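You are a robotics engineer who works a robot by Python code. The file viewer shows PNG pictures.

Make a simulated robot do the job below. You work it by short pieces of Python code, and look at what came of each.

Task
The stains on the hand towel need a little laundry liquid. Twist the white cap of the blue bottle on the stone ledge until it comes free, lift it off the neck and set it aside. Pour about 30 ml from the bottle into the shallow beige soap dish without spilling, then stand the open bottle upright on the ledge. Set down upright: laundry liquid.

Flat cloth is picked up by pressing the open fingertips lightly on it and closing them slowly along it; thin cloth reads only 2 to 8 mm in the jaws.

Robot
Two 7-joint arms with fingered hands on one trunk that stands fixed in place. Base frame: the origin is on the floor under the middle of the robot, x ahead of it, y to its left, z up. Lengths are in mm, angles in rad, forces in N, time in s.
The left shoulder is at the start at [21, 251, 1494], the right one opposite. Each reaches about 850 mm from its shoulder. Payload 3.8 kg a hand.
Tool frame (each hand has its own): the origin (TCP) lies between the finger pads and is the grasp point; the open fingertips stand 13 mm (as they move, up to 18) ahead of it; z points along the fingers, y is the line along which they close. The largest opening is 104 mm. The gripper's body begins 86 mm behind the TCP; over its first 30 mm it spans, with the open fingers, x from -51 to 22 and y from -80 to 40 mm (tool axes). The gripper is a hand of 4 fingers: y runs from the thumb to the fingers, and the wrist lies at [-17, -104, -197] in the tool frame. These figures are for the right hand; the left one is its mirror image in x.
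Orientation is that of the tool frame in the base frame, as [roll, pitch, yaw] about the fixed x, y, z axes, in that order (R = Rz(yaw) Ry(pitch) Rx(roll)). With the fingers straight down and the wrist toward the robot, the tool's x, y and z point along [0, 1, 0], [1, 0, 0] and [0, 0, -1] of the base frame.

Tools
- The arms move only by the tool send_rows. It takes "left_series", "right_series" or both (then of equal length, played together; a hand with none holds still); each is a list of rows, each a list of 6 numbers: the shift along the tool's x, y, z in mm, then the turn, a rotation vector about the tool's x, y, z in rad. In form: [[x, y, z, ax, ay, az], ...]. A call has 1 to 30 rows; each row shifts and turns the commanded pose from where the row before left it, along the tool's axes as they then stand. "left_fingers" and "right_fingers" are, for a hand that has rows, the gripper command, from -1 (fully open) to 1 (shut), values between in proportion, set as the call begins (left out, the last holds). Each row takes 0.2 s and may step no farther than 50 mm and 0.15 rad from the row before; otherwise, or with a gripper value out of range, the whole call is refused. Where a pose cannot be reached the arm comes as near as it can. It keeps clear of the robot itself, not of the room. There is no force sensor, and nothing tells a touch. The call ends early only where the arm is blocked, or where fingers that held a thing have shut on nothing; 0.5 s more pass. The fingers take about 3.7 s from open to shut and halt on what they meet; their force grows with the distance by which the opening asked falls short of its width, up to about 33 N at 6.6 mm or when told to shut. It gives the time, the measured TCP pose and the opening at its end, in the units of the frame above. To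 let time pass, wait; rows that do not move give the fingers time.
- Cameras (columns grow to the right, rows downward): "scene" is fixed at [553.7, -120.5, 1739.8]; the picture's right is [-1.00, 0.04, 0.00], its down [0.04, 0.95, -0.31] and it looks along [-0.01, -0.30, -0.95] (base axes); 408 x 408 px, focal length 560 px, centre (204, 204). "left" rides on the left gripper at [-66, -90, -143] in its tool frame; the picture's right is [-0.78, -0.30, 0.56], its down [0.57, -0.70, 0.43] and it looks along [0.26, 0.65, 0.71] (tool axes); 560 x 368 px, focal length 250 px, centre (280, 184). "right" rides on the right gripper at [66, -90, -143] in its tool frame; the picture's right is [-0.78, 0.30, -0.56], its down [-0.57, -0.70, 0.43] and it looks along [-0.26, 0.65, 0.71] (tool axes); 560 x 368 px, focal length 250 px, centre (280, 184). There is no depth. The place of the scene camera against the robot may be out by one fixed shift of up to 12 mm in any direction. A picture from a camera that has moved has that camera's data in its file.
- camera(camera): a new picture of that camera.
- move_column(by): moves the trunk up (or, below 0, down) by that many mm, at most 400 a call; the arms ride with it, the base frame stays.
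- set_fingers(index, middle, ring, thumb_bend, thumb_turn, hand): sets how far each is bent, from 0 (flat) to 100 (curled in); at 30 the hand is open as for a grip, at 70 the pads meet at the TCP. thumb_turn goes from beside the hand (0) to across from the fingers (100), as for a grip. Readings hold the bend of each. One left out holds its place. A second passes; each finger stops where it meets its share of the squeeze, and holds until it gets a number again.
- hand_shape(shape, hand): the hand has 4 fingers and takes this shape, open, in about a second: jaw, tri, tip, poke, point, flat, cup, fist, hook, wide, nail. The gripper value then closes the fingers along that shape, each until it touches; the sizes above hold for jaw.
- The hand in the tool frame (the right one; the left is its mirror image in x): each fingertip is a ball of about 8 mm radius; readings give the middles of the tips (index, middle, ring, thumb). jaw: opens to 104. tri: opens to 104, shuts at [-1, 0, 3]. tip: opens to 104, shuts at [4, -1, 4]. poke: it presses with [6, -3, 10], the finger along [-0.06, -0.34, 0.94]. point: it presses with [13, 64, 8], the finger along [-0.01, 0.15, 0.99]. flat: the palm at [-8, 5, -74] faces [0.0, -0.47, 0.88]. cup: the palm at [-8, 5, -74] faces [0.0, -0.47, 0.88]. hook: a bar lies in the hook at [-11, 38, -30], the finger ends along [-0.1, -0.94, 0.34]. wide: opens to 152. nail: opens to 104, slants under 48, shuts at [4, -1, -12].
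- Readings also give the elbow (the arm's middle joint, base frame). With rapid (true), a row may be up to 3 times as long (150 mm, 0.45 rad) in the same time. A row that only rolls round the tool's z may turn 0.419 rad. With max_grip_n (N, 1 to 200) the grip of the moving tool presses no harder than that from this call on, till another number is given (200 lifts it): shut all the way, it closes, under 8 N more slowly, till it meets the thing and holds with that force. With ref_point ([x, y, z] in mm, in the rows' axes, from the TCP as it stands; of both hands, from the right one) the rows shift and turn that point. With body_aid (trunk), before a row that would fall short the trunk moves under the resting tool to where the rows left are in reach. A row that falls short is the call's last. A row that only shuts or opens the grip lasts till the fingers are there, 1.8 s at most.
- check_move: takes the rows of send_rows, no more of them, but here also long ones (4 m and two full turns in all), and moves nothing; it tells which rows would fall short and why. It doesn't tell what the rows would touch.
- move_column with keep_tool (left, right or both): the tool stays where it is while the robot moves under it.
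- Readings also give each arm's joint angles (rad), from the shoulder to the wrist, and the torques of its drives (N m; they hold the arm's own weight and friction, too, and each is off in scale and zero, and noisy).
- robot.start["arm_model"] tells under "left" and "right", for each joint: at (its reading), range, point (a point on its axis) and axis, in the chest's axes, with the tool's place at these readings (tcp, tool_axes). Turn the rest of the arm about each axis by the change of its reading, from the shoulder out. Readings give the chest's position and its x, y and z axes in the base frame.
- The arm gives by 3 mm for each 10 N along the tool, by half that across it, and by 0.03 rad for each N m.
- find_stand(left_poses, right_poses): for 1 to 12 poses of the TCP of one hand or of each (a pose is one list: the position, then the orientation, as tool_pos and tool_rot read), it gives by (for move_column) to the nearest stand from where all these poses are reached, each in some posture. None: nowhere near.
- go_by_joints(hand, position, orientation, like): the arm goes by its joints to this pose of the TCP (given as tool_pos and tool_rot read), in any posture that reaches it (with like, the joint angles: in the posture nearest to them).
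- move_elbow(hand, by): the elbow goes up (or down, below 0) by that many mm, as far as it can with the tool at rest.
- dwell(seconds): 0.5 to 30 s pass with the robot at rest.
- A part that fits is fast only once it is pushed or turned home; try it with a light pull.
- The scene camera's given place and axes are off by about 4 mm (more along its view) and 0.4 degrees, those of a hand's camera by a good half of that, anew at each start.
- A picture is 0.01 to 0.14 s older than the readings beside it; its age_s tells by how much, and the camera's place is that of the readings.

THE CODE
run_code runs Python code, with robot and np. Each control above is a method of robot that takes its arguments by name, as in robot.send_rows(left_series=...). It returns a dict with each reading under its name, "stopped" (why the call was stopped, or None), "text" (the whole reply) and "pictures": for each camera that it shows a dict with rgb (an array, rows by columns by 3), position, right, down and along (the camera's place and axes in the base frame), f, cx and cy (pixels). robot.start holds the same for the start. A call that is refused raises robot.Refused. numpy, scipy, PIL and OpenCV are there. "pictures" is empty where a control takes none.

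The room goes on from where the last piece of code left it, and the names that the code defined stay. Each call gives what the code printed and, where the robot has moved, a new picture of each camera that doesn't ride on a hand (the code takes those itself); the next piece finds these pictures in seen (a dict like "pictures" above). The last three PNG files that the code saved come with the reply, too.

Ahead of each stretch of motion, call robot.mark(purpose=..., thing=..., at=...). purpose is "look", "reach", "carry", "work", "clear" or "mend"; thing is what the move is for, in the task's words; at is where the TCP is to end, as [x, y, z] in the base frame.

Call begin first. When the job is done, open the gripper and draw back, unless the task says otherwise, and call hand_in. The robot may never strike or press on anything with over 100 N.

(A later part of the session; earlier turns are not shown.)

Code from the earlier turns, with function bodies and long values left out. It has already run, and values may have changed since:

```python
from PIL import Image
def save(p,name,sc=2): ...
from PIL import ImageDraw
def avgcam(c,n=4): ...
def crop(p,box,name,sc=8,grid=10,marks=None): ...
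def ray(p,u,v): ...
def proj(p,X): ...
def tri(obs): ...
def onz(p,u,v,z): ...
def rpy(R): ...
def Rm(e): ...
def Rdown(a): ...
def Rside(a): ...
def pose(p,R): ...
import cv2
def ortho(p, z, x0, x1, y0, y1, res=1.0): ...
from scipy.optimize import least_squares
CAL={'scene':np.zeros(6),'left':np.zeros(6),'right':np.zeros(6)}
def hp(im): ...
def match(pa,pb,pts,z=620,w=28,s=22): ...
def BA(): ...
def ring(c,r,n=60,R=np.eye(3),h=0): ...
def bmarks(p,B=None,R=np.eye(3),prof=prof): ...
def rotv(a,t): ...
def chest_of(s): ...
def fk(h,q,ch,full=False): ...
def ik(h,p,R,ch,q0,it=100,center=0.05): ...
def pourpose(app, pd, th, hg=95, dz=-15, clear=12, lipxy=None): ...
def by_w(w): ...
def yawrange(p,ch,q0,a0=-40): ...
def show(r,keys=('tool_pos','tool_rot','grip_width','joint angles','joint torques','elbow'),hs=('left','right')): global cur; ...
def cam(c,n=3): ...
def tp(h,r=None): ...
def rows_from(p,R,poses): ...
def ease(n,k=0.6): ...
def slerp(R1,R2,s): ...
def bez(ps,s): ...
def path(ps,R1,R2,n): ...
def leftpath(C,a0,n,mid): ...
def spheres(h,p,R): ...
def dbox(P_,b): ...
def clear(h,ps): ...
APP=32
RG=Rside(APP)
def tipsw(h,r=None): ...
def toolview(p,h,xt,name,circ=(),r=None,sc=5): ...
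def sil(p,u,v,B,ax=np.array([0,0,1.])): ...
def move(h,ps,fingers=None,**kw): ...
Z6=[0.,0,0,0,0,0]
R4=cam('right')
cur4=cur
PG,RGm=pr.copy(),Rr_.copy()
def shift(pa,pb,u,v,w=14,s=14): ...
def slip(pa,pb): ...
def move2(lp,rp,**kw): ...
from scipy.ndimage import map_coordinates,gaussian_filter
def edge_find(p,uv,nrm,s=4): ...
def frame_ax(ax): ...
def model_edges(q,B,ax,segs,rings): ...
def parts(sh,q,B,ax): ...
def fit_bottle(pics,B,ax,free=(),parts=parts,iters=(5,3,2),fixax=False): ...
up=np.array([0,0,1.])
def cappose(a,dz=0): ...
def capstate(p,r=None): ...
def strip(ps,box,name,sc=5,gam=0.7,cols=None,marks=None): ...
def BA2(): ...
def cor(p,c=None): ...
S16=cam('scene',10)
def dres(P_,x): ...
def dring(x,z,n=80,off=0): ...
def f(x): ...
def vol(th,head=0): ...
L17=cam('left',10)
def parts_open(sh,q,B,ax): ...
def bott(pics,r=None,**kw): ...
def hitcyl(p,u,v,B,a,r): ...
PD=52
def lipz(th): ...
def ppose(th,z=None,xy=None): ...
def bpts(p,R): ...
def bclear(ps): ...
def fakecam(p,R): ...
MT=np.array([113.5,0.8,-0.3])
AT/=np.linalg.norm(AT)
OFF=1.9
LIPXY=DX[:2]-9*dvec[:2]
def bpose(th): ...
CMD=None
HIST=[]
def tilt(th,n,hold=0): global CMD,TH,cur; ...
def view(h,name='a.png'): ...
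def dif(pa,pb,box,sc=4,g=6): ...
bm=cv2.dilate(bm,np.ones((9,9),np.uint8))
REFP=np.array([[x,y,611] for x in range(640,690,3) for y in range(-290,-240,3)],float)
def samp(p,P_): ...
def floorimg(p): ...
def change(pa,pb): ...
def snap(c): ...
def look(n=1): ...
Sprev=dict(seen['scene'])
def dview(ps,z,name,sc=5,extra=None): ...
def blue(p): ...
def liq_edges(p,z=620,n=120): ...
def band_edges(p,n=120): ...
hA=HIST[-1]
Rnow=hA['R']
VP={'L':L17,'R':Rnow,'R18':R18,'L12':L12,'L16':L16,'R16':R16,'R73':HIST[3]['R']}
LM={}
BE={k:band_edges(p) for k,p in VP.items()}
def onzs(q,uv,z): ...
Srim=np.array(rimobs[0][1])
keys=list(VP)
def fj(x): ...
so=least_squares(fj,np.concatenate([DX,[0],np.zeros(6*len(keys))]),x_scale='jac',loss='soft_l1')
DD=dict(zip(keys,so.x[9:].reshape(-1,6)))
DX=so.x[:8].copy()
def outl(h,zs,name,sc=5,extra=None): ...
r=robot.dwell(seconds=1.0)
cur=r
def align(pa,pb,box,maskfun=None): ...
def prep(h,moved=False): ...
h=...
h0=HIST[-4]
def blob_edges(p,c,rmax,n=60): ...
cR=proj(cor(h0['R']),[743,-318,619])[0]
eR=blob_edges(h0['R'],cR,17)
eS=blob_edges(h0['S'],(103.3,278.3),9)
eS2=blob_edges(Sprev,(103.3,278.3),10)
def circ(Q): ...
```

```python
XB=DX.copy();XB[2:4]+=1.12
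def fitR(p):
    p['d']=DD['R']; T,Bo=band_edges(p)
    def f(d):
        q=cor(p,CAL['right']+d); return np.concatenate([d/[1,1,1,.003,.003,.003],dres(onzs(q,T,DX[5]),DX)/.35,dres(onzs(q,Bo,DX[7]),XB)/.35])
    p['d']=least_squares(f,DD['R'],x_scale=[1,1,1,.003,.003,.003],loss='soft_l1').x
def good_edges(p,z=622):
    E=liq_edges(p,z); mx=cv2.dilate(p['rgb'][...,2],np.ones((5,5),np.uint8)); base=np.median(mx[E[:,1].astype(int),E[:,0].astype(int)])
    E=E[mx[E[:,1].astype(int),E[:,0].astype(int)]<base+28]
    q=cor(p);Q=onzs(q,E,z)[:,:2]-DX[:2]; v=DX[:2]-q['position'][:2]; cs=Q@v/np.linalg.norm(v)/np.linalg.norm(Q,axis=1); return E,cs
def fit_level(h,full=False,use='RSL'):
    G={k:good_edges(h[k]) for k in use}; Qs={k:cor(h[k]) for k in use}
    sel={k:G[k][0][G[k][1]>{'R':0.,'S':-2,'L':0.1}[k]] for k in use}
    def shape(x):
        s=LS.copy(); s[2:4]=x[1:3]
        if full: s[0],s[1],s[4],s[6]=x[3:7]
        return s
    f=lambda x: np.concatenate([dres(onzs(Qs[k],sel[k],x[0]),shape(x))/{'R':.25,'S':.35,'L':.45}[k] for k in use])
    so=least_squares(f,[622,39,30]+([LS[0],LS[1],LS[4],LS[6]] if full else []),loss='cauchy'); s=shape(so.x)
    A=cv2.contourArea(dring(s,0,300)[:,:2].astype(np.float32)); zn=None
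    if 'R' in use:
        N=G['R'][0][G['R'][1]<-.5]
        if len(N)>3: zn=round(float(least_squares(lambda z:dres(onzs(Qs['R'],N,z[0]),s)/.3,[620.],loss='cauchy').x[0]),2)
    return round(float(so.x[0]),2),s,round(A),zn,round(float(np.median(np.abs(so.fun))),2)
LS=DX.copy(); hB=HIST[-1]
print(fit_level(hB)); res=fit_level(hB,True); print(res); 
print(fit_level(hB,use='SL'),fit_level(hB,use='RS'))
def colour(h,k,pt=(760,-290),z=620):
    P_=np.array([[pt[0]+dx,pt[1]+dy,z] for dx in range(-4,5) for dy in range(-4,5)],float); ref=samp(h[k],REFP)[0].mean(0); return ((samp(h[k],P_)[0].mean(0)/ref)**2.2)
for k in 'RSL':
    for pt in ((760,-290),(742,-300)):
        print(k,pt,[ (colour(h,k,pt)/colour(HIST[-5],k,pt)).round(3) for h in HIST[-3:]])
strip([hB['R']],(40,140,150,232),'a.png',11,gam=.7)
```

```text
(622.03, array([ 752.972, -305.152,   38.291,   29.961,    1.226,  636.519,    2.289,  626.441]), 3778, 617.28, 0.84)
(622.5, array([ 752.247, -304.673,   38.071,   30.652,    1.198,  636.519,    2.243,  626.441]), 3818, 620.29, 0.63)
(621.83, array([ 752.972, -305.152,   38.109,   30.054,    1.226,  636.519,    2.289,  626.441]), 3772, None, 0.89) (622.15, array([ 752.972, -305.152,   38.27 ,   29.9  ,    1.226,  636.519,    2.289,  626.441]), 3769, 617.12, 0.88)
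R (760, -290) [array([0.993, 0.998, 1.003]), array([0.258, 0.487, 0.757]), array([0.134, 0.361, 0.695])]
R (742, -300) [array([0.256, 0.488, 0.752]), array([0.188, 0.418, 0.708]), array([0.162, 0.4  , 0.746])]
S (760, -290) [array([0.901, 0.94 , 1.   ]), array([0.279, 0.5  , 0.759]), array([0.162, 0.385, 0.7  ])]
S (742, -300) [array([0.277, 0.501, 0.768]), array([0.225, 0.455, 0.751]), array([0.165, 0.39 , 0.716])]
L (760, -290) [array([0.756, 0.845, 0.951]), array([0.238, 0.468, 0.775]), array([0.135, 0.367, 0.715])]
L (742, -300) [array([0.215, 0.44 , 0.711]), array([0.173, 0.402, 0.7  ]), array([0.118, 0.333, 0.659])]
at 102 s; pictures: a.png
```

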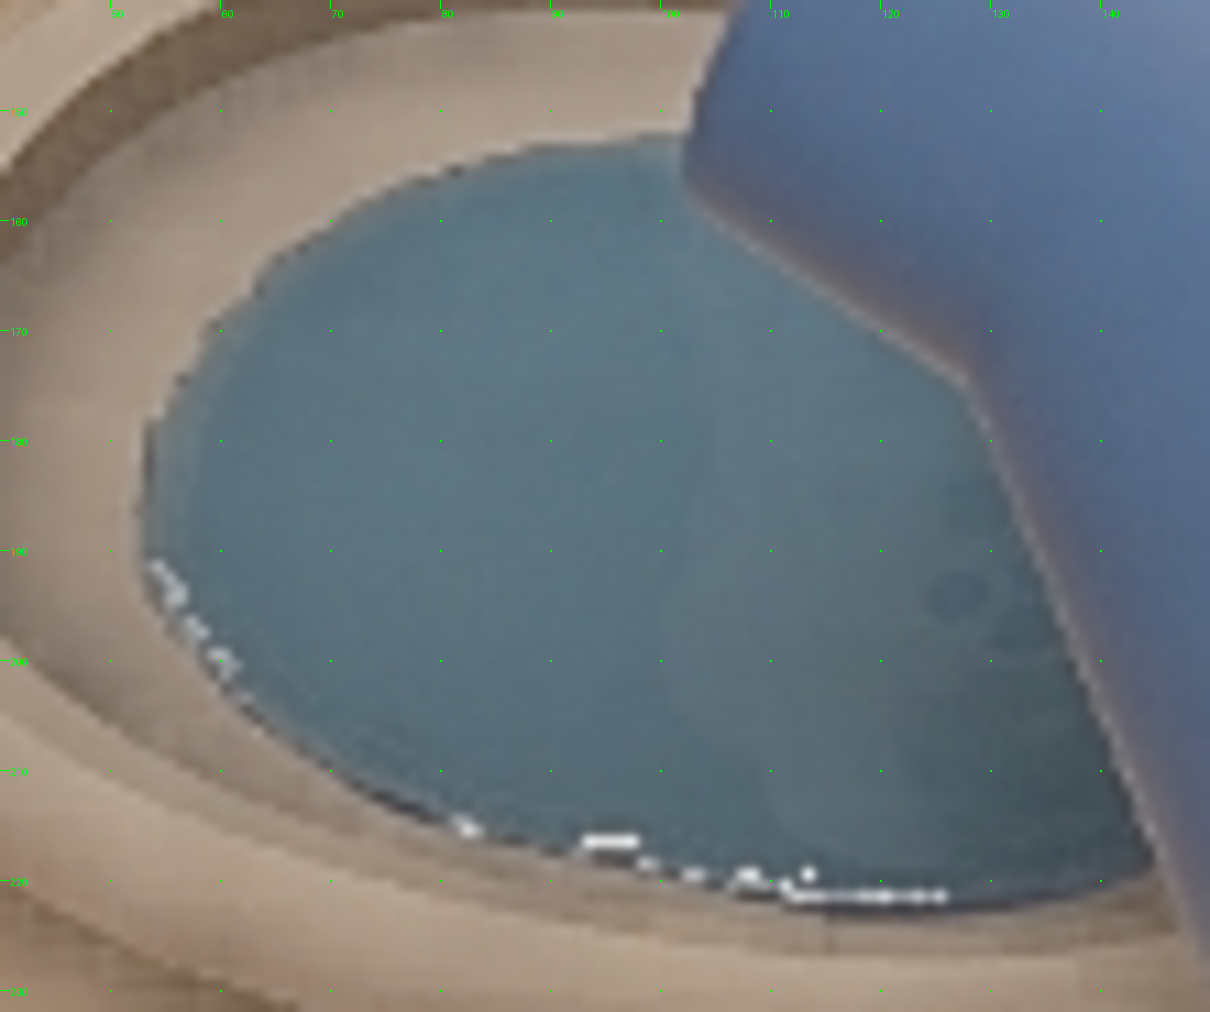

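```python
LS=res[1].copy(); LS[[0,1,4,6]]=(LS[[0,1,4,6]]+DX[[0,1,4,6]])/2
def report(h):
    a=fit_level(h);b=fit_level(h,True);c=fit_level(h,use='SL');d=fit_level(h,use='RS')
    print('z',a[0],'ab',a[1][2:4],'A',a[2],'near',a[3],'| free',b[0],b[1][:4],b[3],'| SL',c[0],'RS',d[0],'| optical',[(-np.log(colour(h,k)/colour(hE,k))).round(2) for k in 'RSL'])
hE=HIST[-5]; report(hB)
LIPXY=LIPXY+[2,6]
tilt(82.2,4,hold=5); h=look(); prep(h,True); fitR(h['R']); view(h); report(h); outl(h,(622,624,626),'b.png')
```

```text
z 622.09 ab [38.231 30.416] A 3817 near 619.12 | free 622.5 [ 752.247 -304.673   38.071   30.652] 620.29 | SL 621.93 RS 622.15 | optical [array([2.01, 1.02, 0.36]), array([1.82, 0.95, 0.36]), array([2.  , 1.  , 0.34])]
t 106.8 None cmd 82.2 meas 82.08 lip [ 748.9 -307.1  684.1] 81.8 []
  times [None, None, None] slip [(-0.91, 1.39), (-0.59, 1.08), (0.73, 0.24), (1.16, 0.73)]
Traceback (most recent call last):
  File "code70", line 8, in <module>
    tilt(82.2,4,hold=5); h=look(); prep(h,True); fitR(h['R']); view(h); report(h); outl(h,(622,624,626),'b.png')
                                                                        ~~~~~~^^^
  File "code70", line 4, in report
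    a=fit_level(h);b=fit_level(h,True);c=fit_level(h,use='SL');d=fit_level(h,use='RS')
  File "code69", line 13, in fit_level
    G={k:good_edges(h[k]) for k in use}; Qs={k:cor(h[k]) for k in use}
         ~~~~~~~~~~^^^^^^
  File "code69", line 9, in good_edges
    E=liq_edges(p,z); mx=cv2.dilate(p['rgb'][...,2],np.ones((5,5),np.uint8)); base=np.median(mx[E[:,1].astype(int),E[:,0].astype(int)])
                                                                                                ~^^^^^
IndexError: too many indices for array: array is 1-dimensional, but 2 were indexed
at 108 s; pictures: scene, a.png
```

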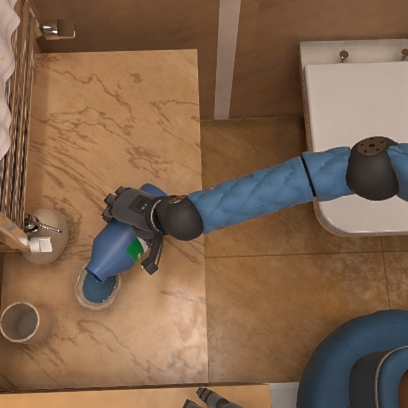

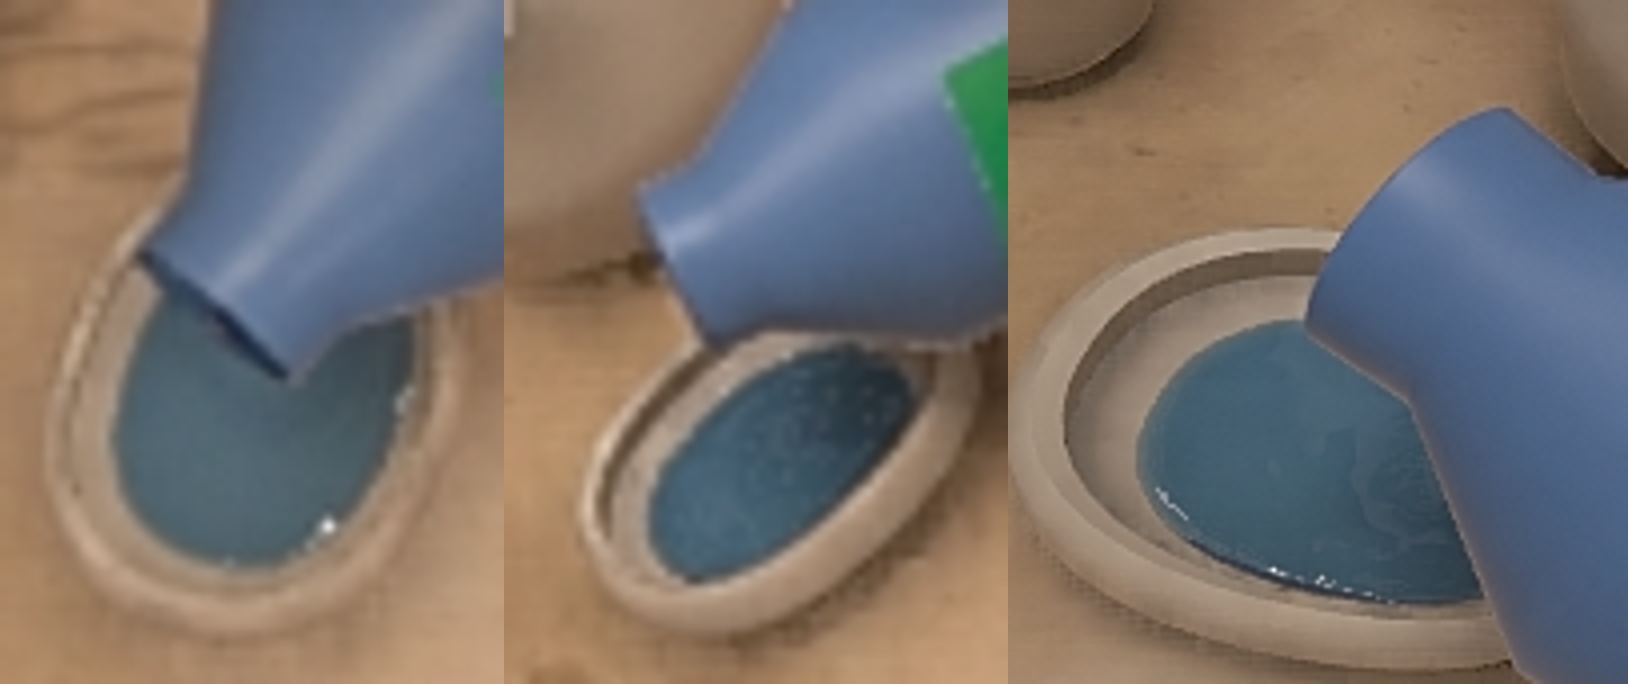

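```python
from scipy.ndimage import spline_filter
def bmask(p):
    if p['name']=='right': return bm
    Q=proj(cor(p),bpts(*tp('right',p['r']))).reshape(7,24,2); m=np.zeros(p['rgb'].shape[:2],np.uint8)
    for i in range(6): cv2.fillConvexPoly(m,cv2.convexHull(np.vstack([Q[i],Q[i+1]]).astype(np.int32)),1)
    return cv2.dilate(m,np.ones((5,5),np.uint8))
def liq_edges(p,z=622,n=120):
    q=cor(p); c=proj(q,[DX[0]+1,DX[1]+16,z])[0]; E=proj(q,dring(DX,z,n,off=12)); br,bg=blue(p); out=[]; m=bmask(p)
    g=lambda A,Q,o=1: map_coordinates(A,[Q[:,1]-.5,Q[:,0]-.5],order=o,mode='nearest')
    rs=spline_filter(gaussian_filter(p['rgb'][...,0].astype(float),.4),3)
    for e in E:
        Ln=np.linalg.norm(e-c); d=(e-c)/Ln; t=np.arange(0,Ln+4,.1); Q=c+t[:,None]*d
        k=np.argmax(g(br,Q)<-0.03)
        if k<25 or g(m,Q[k-10:k+10],0).max()>0: continue
        gr=np.gradient(map_coordinates(rs,[Q[:,1]-.5,Q[:,0]-.5],order=3,prefilter=False)); out.append(Q[k-18+np.argmax(gr[k-18:k+18])])
    return np.array(out).reshape(-1,2)
for hh_ in HIST:
    for k in 'RSL': hh_[k]['r']=hh_['r']
def snap(c):
    p=robot.camera(camera=c)['pictures'][c]; p['name']=c; p['t']=None; p['r']=cur; return p
hC=HIST[-1]; report(hB); report(hC); outl(hC,(621,623,625),'b.png')
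strip([hC['R']],(45,140,155,236),'a.png',11,gam=.7)
```

```text
z 622.12 ab [38.216 30.379] A 3811 near 619.31 | free 622.49 [ 752.2   -304.649   38.071   30.693] 621.38 | SL 622.04 RS 622.15 | optical [array([2.01, 1.02, 0.36]), array([1.82, 0.95, 0.36]), array([2.  , 1.  , 0.34])]
z 622.91 ab [39.301 31.157] A 4020 near 621.22 | free 623.31 [ 752.45  -304.527   38.83    31.097] 622.26 | SL 622.44 RS 623.22 | optical [array([2.62, 1.44, 0.69]), array([2.2 , 1.15, 0.43]), array([2.44, 1.24, 0.4 ])]
at 108 s; pictures: b.png, a.png
```

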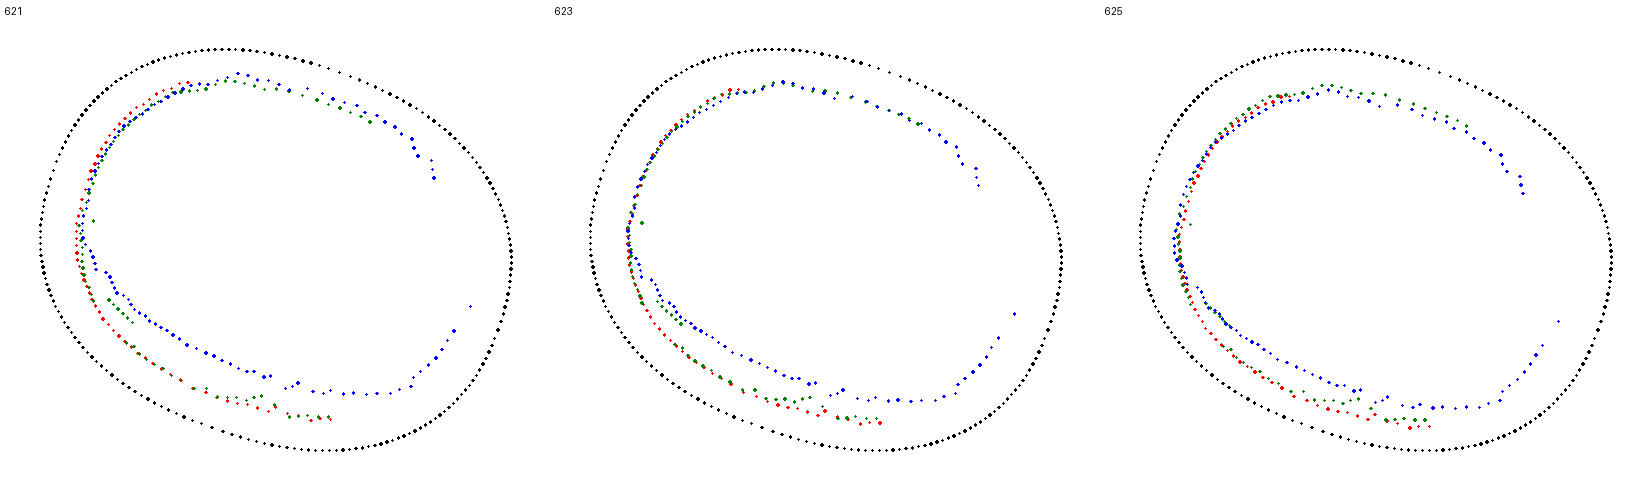

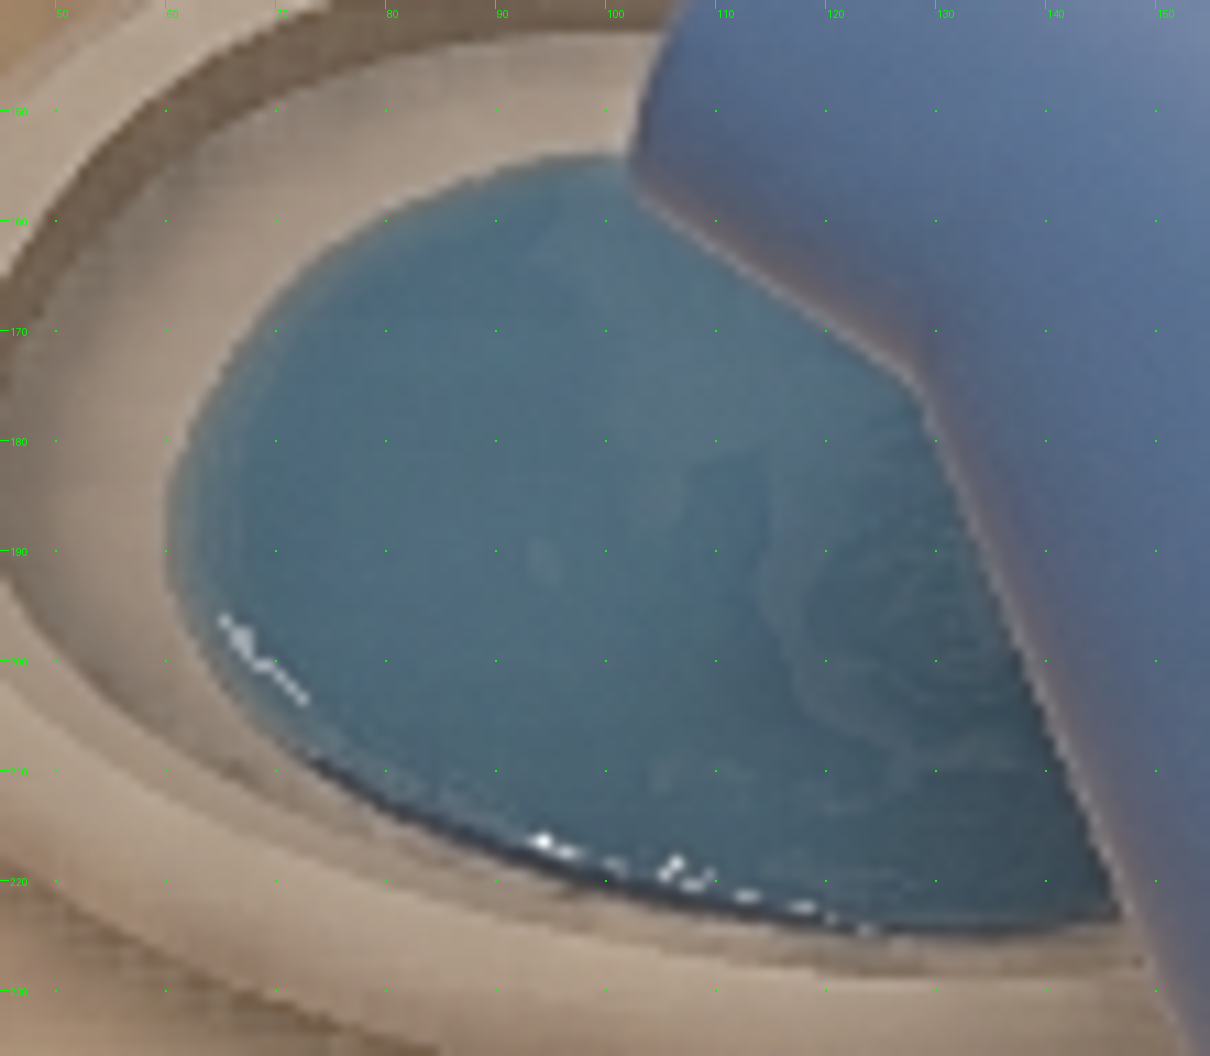

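```python
Rnow=hC['R']; DD['R2']=hC['R']['d']
def prep2(h):
    prep(h,True); h['R'].update({k:Rnow[k] for k in('position','right','down','along')}); h['R']['d']=Rnow['d']
    s2=align(Rnow,h['R'],(15,120,110,240)); h['R']['cx']=280+s2[0];h['R']['cy']=184+s2[1]
h=look(); prep2(h); view(h); report(h)
```

```text
times [None, None, None] slip [(0.05, 2.04), (0.65, 2.09), (0.85, 0.18), (1.55, 0.73)]
z 623.45 ab [41.193 33.238] A 4495 near 623.14 | free 623.5 [ 752.044 -306.319   42.677   33.212] 626.51 | SL 622.94 RS 623.76 | optical [array([2.98, 1.62, 0.74]), array([2.49, 1.31, 0.48]), array([2.73, 1.38, 0.45])]
at 112 s; pictures: a.png
```

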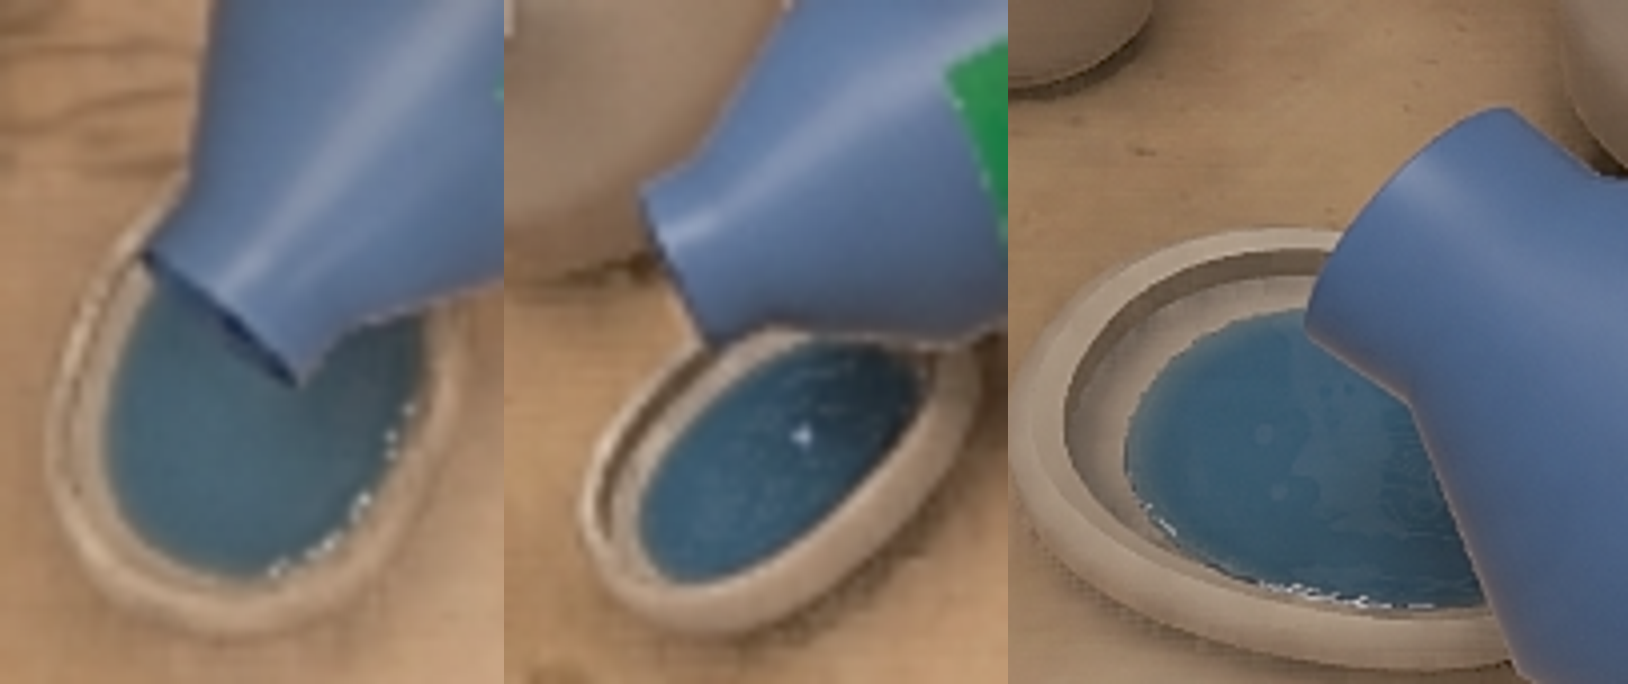

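```python
hD=HIST[-1]
tilt(82.6,2,hold=3); h=look(); prep(h,True); fitR(h['R']); Rnow=h['R']; view(h); report(h); outl(h,(623,625,627),'b.png')
def prof_opt(h,k='R'):
    u=np.array([np.cos(1.0),np.sin(1.0)]); P_=np.array([[*(DX[:2]+u*s),622] for s in np.arange(10,48,2)])
    A=samp(h[k],P_)[0];B=samp(hE[k],P_)[0]; o=-2.2*np.log(A/B); return (o[:,0]-o[:,2]).round(2)
for x in (hA,hB,hC,hD,h): print(prof_opt(x))
```

```text
t 116.7 None cmd 82.6 meas 82.83 lip [ 749.2 -307.1  682.5] 81.3 []
  times [None, None, None] slip [(-0.44, 1.74), (0.72, 2.06), (1.32, -0.44), (1.65, 0.14)]
z 624.63 ab [42.131 34.15 ] A 4723 near 626.99 | free 624.8 [ 752.031 -307.351   44.569   33.992] 626.53 | SL 625.0 RS 624.22 | optical [array([2.97, 1.64, 0.74]), array([2.74, 1.41, 0.49]), array([3.09, 1.56, 0.53])]
[ 1.16  1.18  1.18  1.07  1.05  0.98  0.96  0.78  0.21  0.01 -0.02 -0.02 -0.   -0.01  0.02  0.    0.02 -0.01  0.  ]
[1.69 1.69 1.69 1.64 1.68 1.62 1.6  1.66 1.63 1.62 1.61 1.67 1.64 1.42 0.56 0.03 0.03 0.02 0.01]
[2.1  1.86 1.91 1.88 1.9  1.98 2.06 2.06 2.06 2.   2.06 2.05 2.07 1.91 1.3  0.32 0.01 0.   0.02]
[2.08 2.23 2.12 2.27 2.42 2.33 2.36 2.41 2.36 2.35 2.39 2.29 2.32 2.15 1.71 1.29 0.4  0.   0.01]
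[2.37 2.17 2.22 2.15 2.24 2.43 2.25 2.54 2.55 2.6  2.52 2.54 2.56 2.31 1.89 1.62 1.2  0.18 0.03]
at 118 s; pictures: scene, a.png, b.png
```

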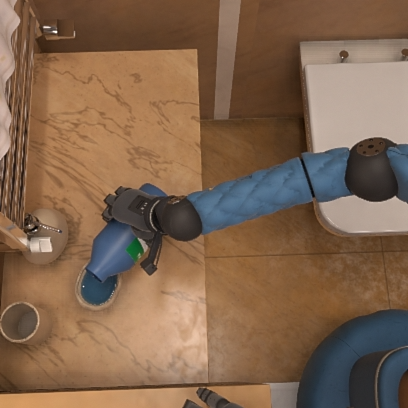

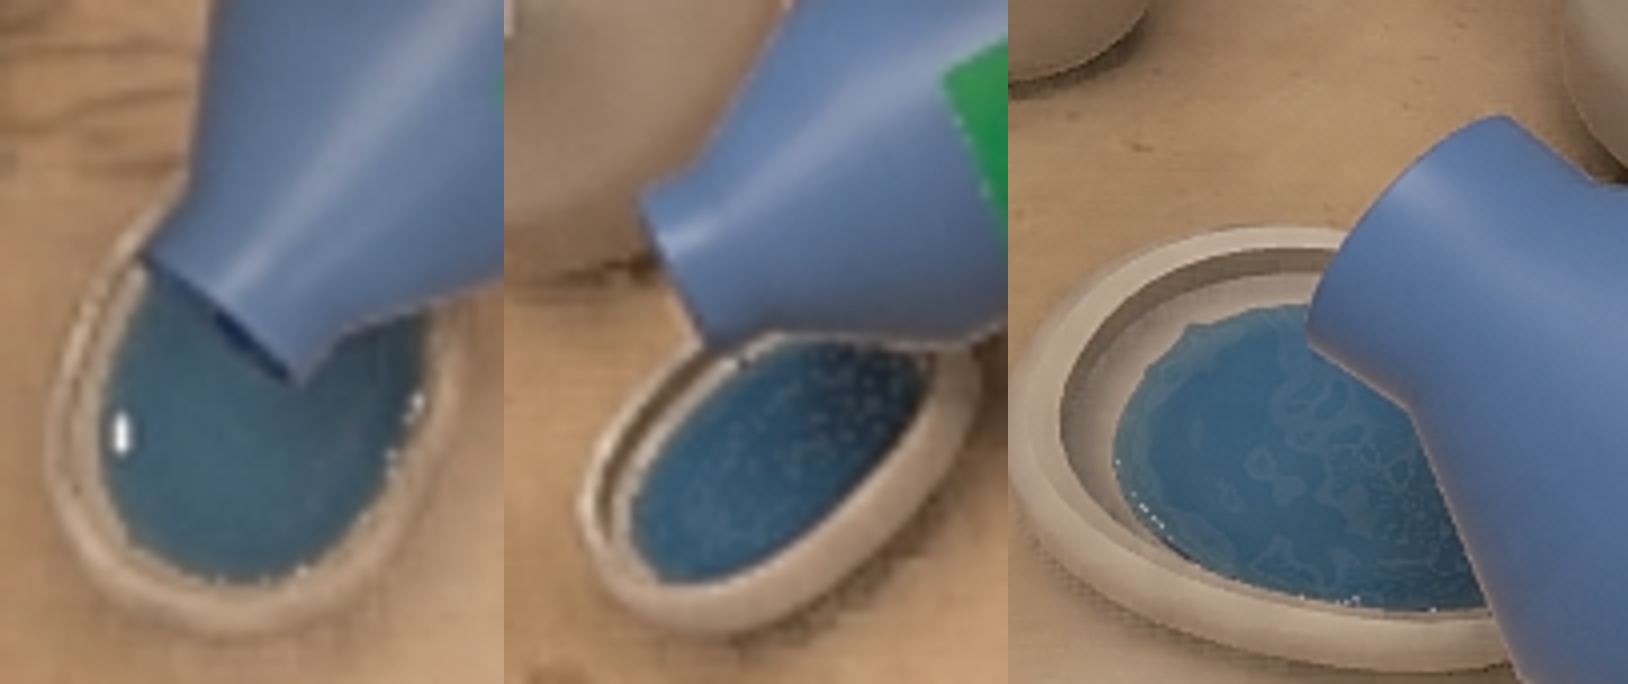

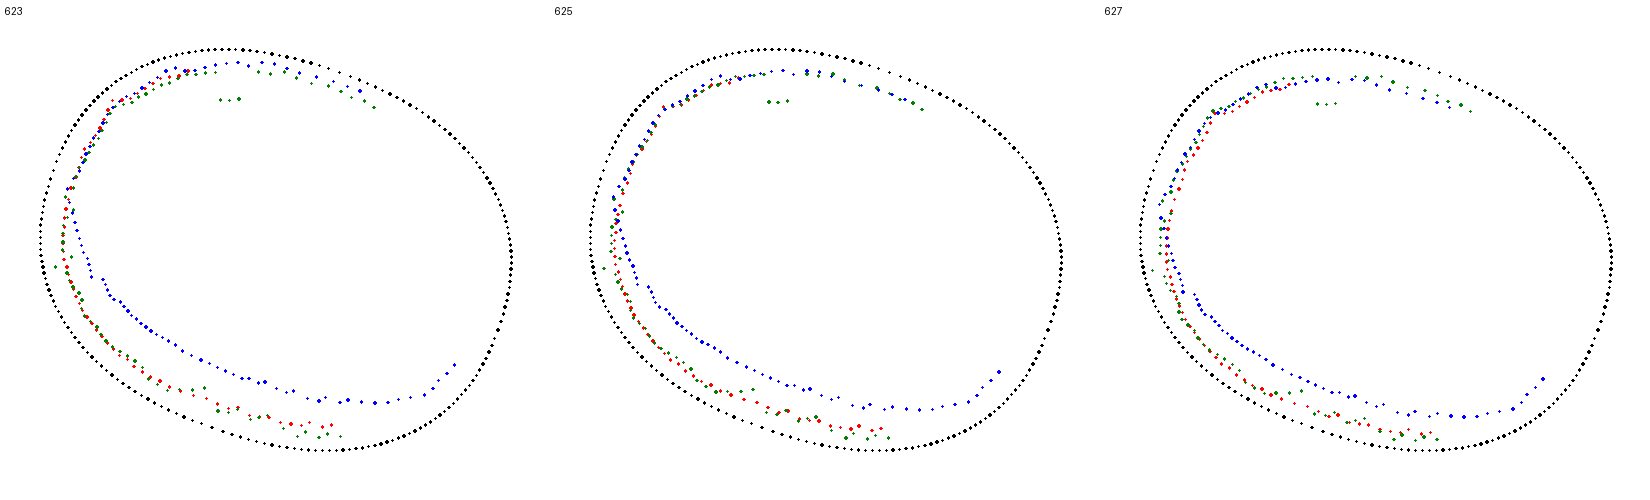

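```python
hF=HIST[-1]
h=look(); prep2(h); view(h); report(h); outl(h,(624,626,628),'b.png'); print(prof_opt(h))
```

```text
times [None, None, None] slip [(-0.68, 1.92), (0.43, 1.62), (0.65, 0.33), (1.1, 0.75)]
z 625.28 ab [43.572 33.867] A 4844 near 626.77 | free 626.03 [ 751.972 -303.656   42.329   34.498] 629.84 | SL 624.44 RS 626.13 | optical [array([3.46, 1.88, 0.83]), array([3.03, 1.6 , 0.55]), array([3.48, 1.77, 0.58])]
[2.46 2.46 2.69 2.94 2.85 2.46 2.77 2.95 2.94 2.98 2.97 2.99 3.01 2.49 2.15 2.22 1.79 1.   0.15]
at 122 s; pictures: a.png, b.png
```

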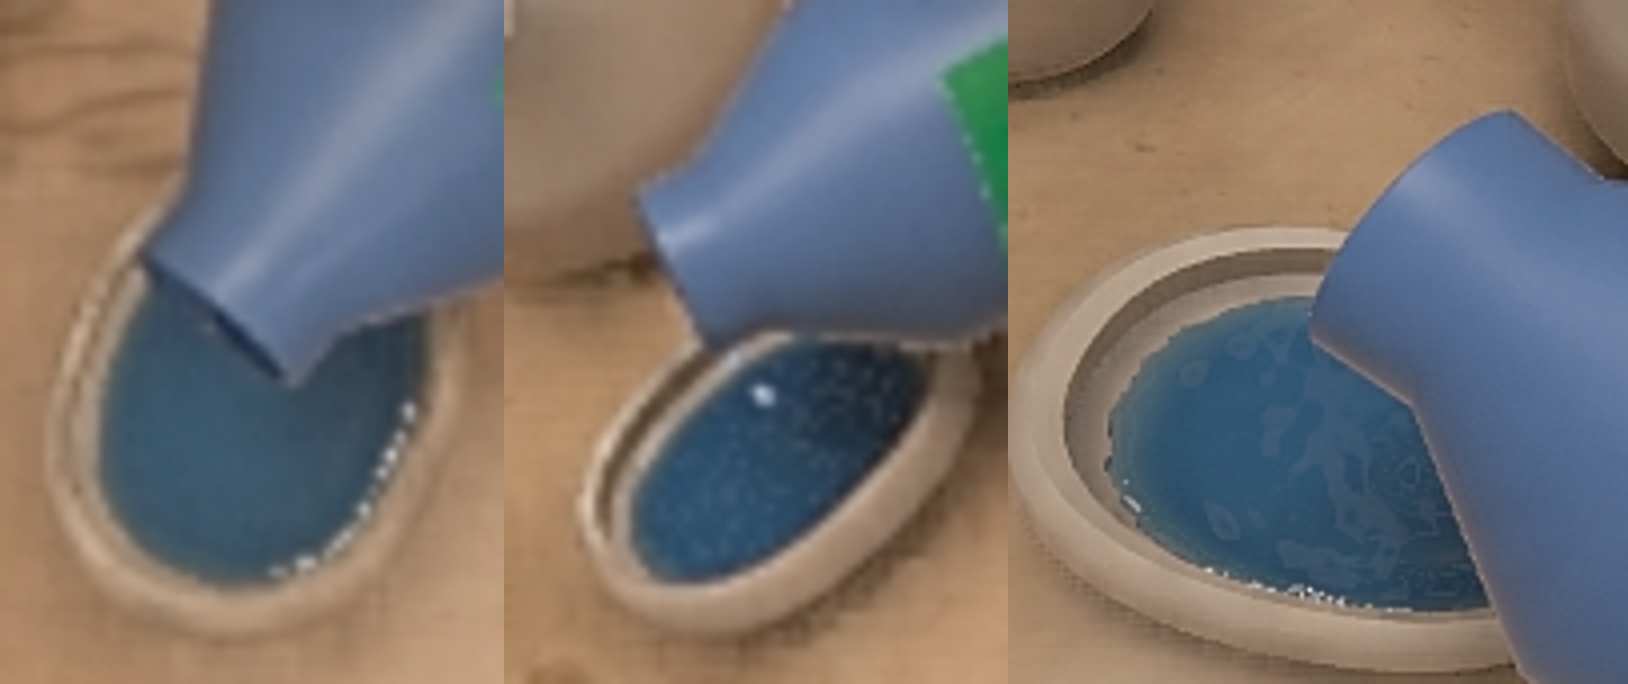

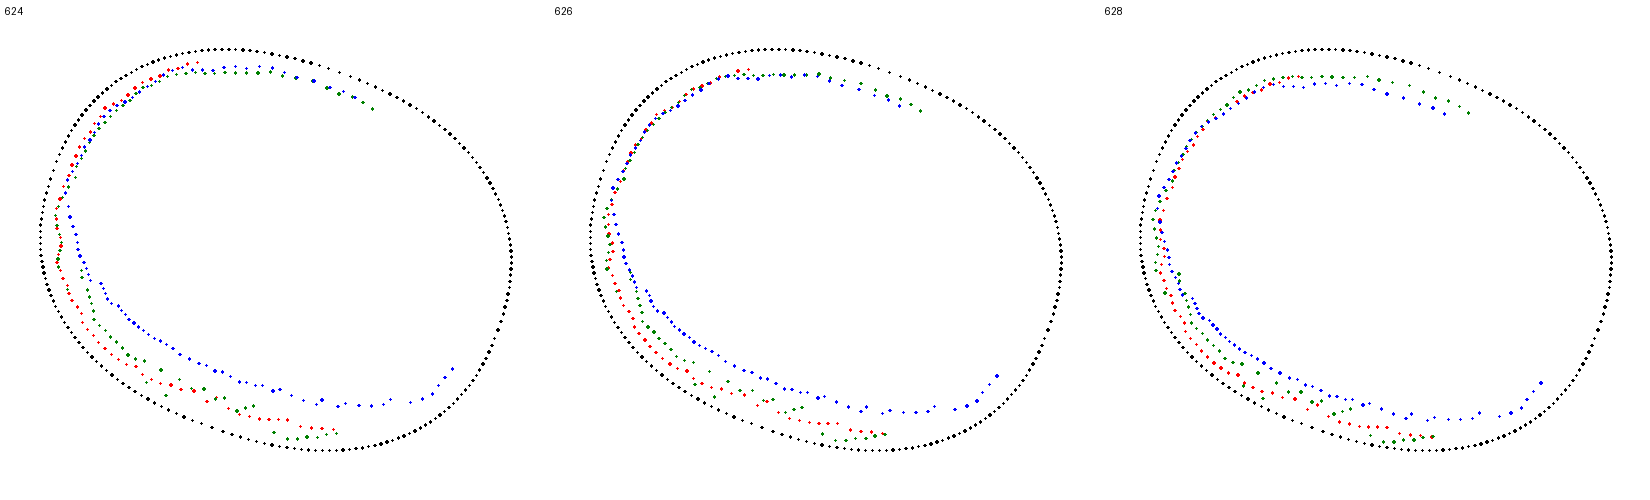

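```python
hG=HIST[-1]; h1=HIST[[i for i,x in enumerate(HIST) if x is hA][0]-1]
def polar(p,E,z,c):
    Q=onzs(cor(p),E,z)[:,:2]-c; a=np.degrees(np.arctan2(Q[:,1],Q[:,0])); o=np.argsort(a); return a[o],np.linalg.norm(Q,axis=1)[o]
def zmatch(h,k1,k2,a0,a1):
    E1=good_edges(h[k1],620)[0];E2=good_edges(h[k2],620)[0]; A=np.arange(a0,a1,2.)
    def f(z):
        return np.median(np.interp(A,*polar(h[k1],E1,z,DX[:2]),period=360)-np.interp(A,*polar(h[k2],E2,z,DX[:2]),period=360))
    f0,f1=f(617),f(625); z=617+8*f0/(f0-f1); return round(z,2),round(float(np.mean(np.interp(A,*polar(h[k2],E2,z,DX[:2]),period=360))),2)
for n_,x in zip('ABCDFG',(hA,hB,hC,hD,hF,hG)): print(n_,'far L/S',zmatch(x,'L','S',-25,25),'near R/S',zmatch(x,'R','S',175,195),'side R/S',zmatch(x,'R','S',40,90))
for x in (h0,h1,hA,hB,hC,hD,hF,hG):
    R=Rm(x['r']['right_tool_rot']); pr=np.array(x['r']['right_tool_pos'])
    B,a,_,_=fit_bottle([cor(x['L']),cor(x['S'])],pr+R@MT-200.3*R@AT,R@AT,parts=parts_open,iters=(3,2)); print(x['th'],np.degrees(np.arccos(a[2])).round(2))
```

```text
A far L/S (np.float64(621.14), 30.0) near R/S (np.float64(614.59), 28.97) side R/S (np.float64(617.87), 28.69)
B far L/S (np.float64(621.77), 31.55) near R/S (np.float64(586.23), 24.55) side R/S (np.float64(622.74), 37.87)
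C far L/S (np.float64(623.03), 32.17) near R/S (np.float64(618.68), 32.09) side R/S (np.float64(623.58), 38.79)
D far L/S (np.float64(623.07), 34.48) near R/S (np.float64(633.59), 38.09) side R/S (np.float64(623.65), 41.14)
F far L/S (np.float64(624.7), 35.5) near R/S (np.float64(635.49), 38.69) side R/S (np.float64(624.42), 42.28)
G far L/S (np.float64(625.05), 35.18) near R/S (np.float64(639.59), 39.99) side R/S (np.float64(625.98), 43.04)
  med res 0.32 147
81.6 83.07
  med res 0.33 145
81.6 83.03
  med res 0.36 138
81.6 83.19
  med res 0.37 146
81.6 82.96
  med res 0.36 143
82.2 82.87
  med res 0.35 142
82.2 82.48
  med res 0.41 139
82.6 83.25
  med res 0.4 138
82.6 83.09
at 122 s; pictures: none, as the robot has not moved
```

```python
ps=[bpose(82.6+(68-82.6)*s) for s in ease(7,.6)]
r=robot.send_rows(right_series=[Z6]*8+rows_from(*CMD,ps)+[Z6]*4); CMD=ps[-1];TH=68; show(r,hs=('right',))
h=look(); prep(h,True); fitR(h['R']); Rnow=h['R']; view(h); report(h); outl(h,(624,626,628),'b.png'); print(prof_opt(h))
```

```text
t 129.4 stopped None chest [50.4, -1.1, 1165.2]
right tool_pos=[679.2, -394.9, 701.6] tool_rot=[-3.137, -0.349, 0.906] grip_width=81.2 joint angles=[0.838, 0.641, -0.841, 1.007, 0.515, -0.707, 1.215] joint torques=[13.25, 5.17, 6.49, 4.99, -0.39, 1.7, 0.08] elbow=[260.2, -428.4, 970.8]
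  times [None, None, None] slip [(1.52, 1.62), (1.2, 1.74), (0.17, 0.91), (0.43, 0.74)]
Traceback (most recent call last):
  File "code76", line 4, in <module>
    h=look(); prep(h,True); fitR(h['R']); Rnow=h['R']; view(h); report(h); outl(h,(624,626,628),'b.png'); print(prof_opt(h))
                            ~~~~^^^^^^^^
  File "code69", line 7, in fitR
    p['d']=least_squares(f,DD['R'],x_scale=[1,1,1,.003,.003,.003],loss='soft_l1').x
           ~~~~~~~~~~~~~^^^^^^^^^^^^^^^^^^^^^^^^^^^^^^^^^^^^^^^^^^^^^^^^^^^^^^^^^
  File "code69", line 6, in f
    q=cor(p,CAL['right']+d); return np.concatenate([d/[1,1,1,.003,.003,.003],dres(onzs(q,T,DX[5]),DX)/.35,dres(onzs(q,Bo,DX[7]),XB)/.35])
                                                                                  ~~~~^^^^^^^^^^^
  File "code65", line 10, in onzs
    d=q['along']+np.outer((uv[:,0]-q['cx'])/q['f'],q['right'])+np.outer((uv[:,1]-q['cy'])/q['f'],q['down']); return q['position']+d*((z-q['position'][2])/d[:,2])[:,None]
                           ~~^^^^^
IndexError: too many indices for array: array is 1-dimensional, but 2 were indexed
at 129 s; pictures: scene
```

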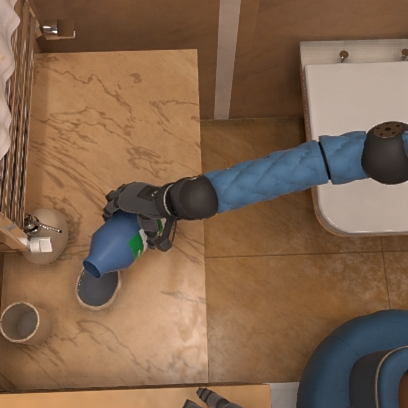

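```python
hH=dict(th=TH,r=cur,R=cam('right',6),S=cam('scene',6),L=cam('left',6))
for k in 'RSL': hH[k]['r']=cur
print(prep(hH,True)); view(hH); 
strip([hH['R'],HIST[1]['R']],(60,165,190,275),'b.png',6,gam=.7); save(hH['R'],'c.png')
```

```text
[ 0.181 -0.078]
at 129 s; pictures: a.png, b.png, c.png
```

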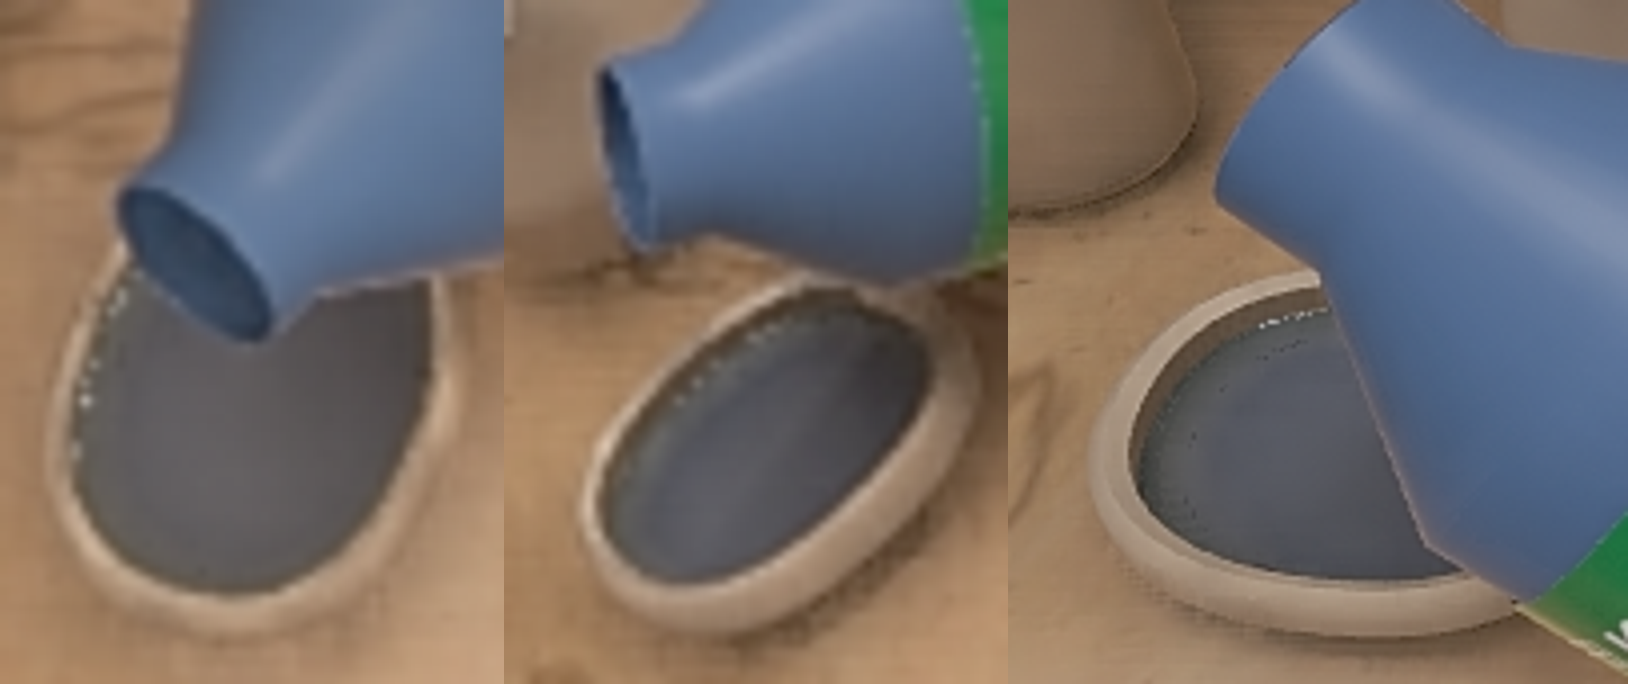

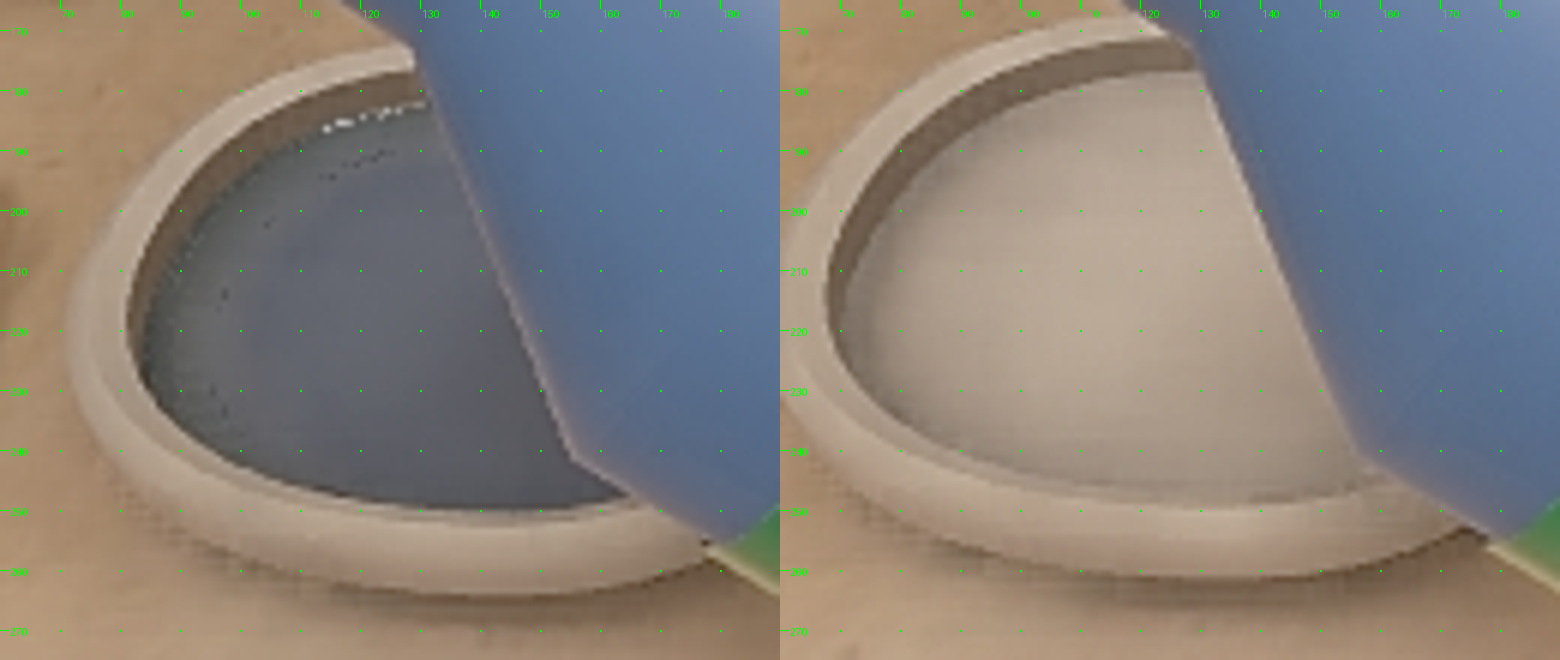

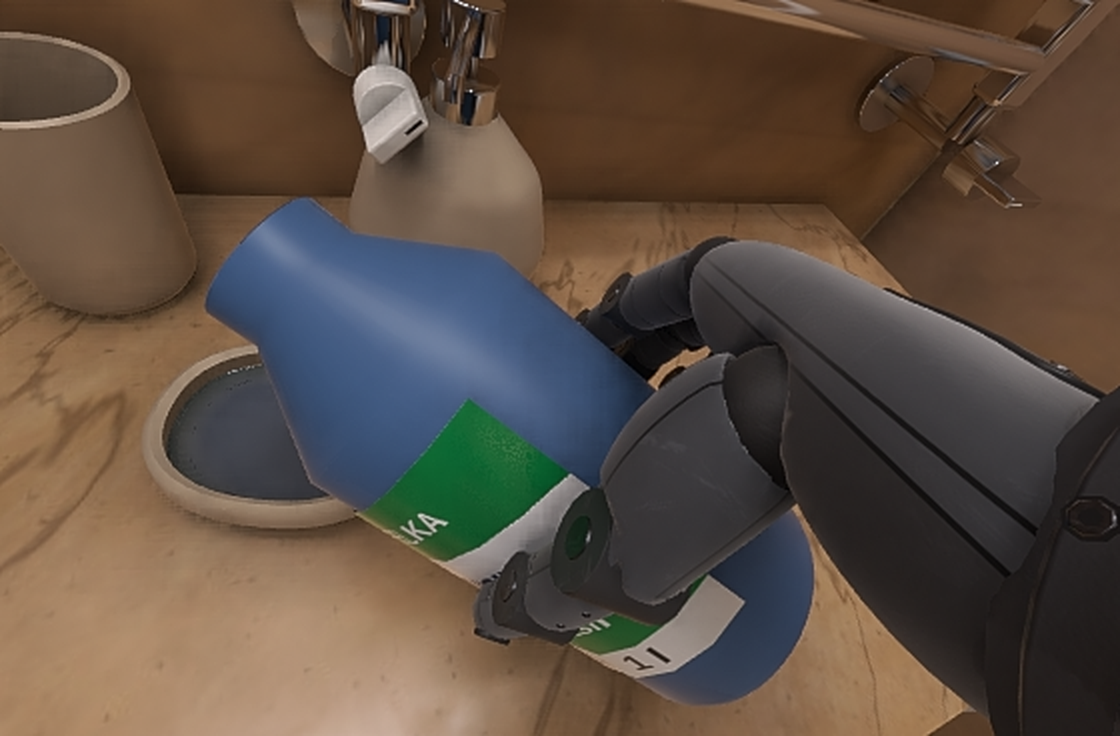

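```python
pr,Rr_=tp('right'); PE=PG+[0,0,15]
n=18; ps=[]
for s in ease(n,.9):
    th=(68+OFF)*(1-s); hd=PD+(APP-PD)*s; d_=np.array([np.cos(np.radians(hd)),np.sin(np.radians(hd)),0])
    ps.append((bez([pr,pr+[-10,10,48],PE+[20,-22,30],PE],s),rotv(np.cross(up,d_),np.radians(th))@Rside(hd)))
bc=bclear(ps); print(clear('right',ps),bc)
t=robot.check_move(right_series=rows_from(pr,Rr_,ps+[(PG,RG)]))['text']; print(t)
if t.startswith('every') and bc['ledge']>=10 and bc['dish']>=10 and bc['disp']>=20:
    robot.mark(purpose='carry',thing='open blue bottle of laundry liquid',at=[float(v) for v in PG])
    move('right',ps)
    R20=cam('right');L20=cam('left');S20=cam('scene',6);cur20=cur
    print(slip(R4,R20)); bott([R4],cur4); bott([R20]); bott([L20,S20])
    save(R20,'a.png');crop(L20,(280,20,500,220),'b.png',5,grid=0);crop(S20,(30,150,230,330),'c.png',5,grid=0)
```

```text
{'vanity': 156, 'ledge': 49, 'rail': 79, 'disp': 47, 'wall': 362} {'vanity': 169, 'ledge': 13, 'rail': 61, 'disp': 34, 'wall': 359, 'dish': 30}
every row is in reach
right fingertips at the last pose, as now bent (base frame): [[638.0, -364.0, 708.0], [638.0, -364.0, 686.0], [635.0, -366.0, 663.0], [585.0, -281.0, 697.0]]
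t 133.5 stopped None chest [48.6, -1.4, 1164.3]
right tool_pos=[608.4, -325.3, 713.7] tool_rot=[1.74, -1.567, 1.96] grip_width=82.0 joint angles=[0.23, 0.134, 0.086, 1.018, -0.03, 0.435, 1.717] joint torques=[8.25, 2.36, 1.09, 9.4, 0.24, 3.06, 0.11] elbow=[131.5, -297.0, 849.8]
  err [-0.9 -0.7  0.8] [-0.004 -0.001 -0.   ]
[(0.27, 7.05), (0.15, 2.58), (-2.81, 8.56), (-4.48, 4.07), (4.12, -1.3)]
  med res 0.41 73
B [ 612.431 -320.519  611.477] a [-0.039 -0.001  0.999] in tool [-86.439  -2.061   4.413] [ 0.999 -0.017 -0.029] mouth [113.748  -5.451  -1.421] 200.3
  med res 0.29 64
B [ 610.546 -321.378  625.842] a [-0.017 -0.02   1.   ] in tool [-87.847  -2.518   3.954] [ 1.     0.012 -0.026] mouth [112.372  -0.094  -1.227] 200.3
  med res 0.4 122
B [ 616.697 -330.881  624.39 ] a [-0.016  0.025  1.   ] in tool [-89.341   8.795   4.137] [ 1.    -0.026 -0.001] mouth [110.891   3.581   3.893] 200.3
at 134 s; pictures: scene, a.png, b.png, c.png
```

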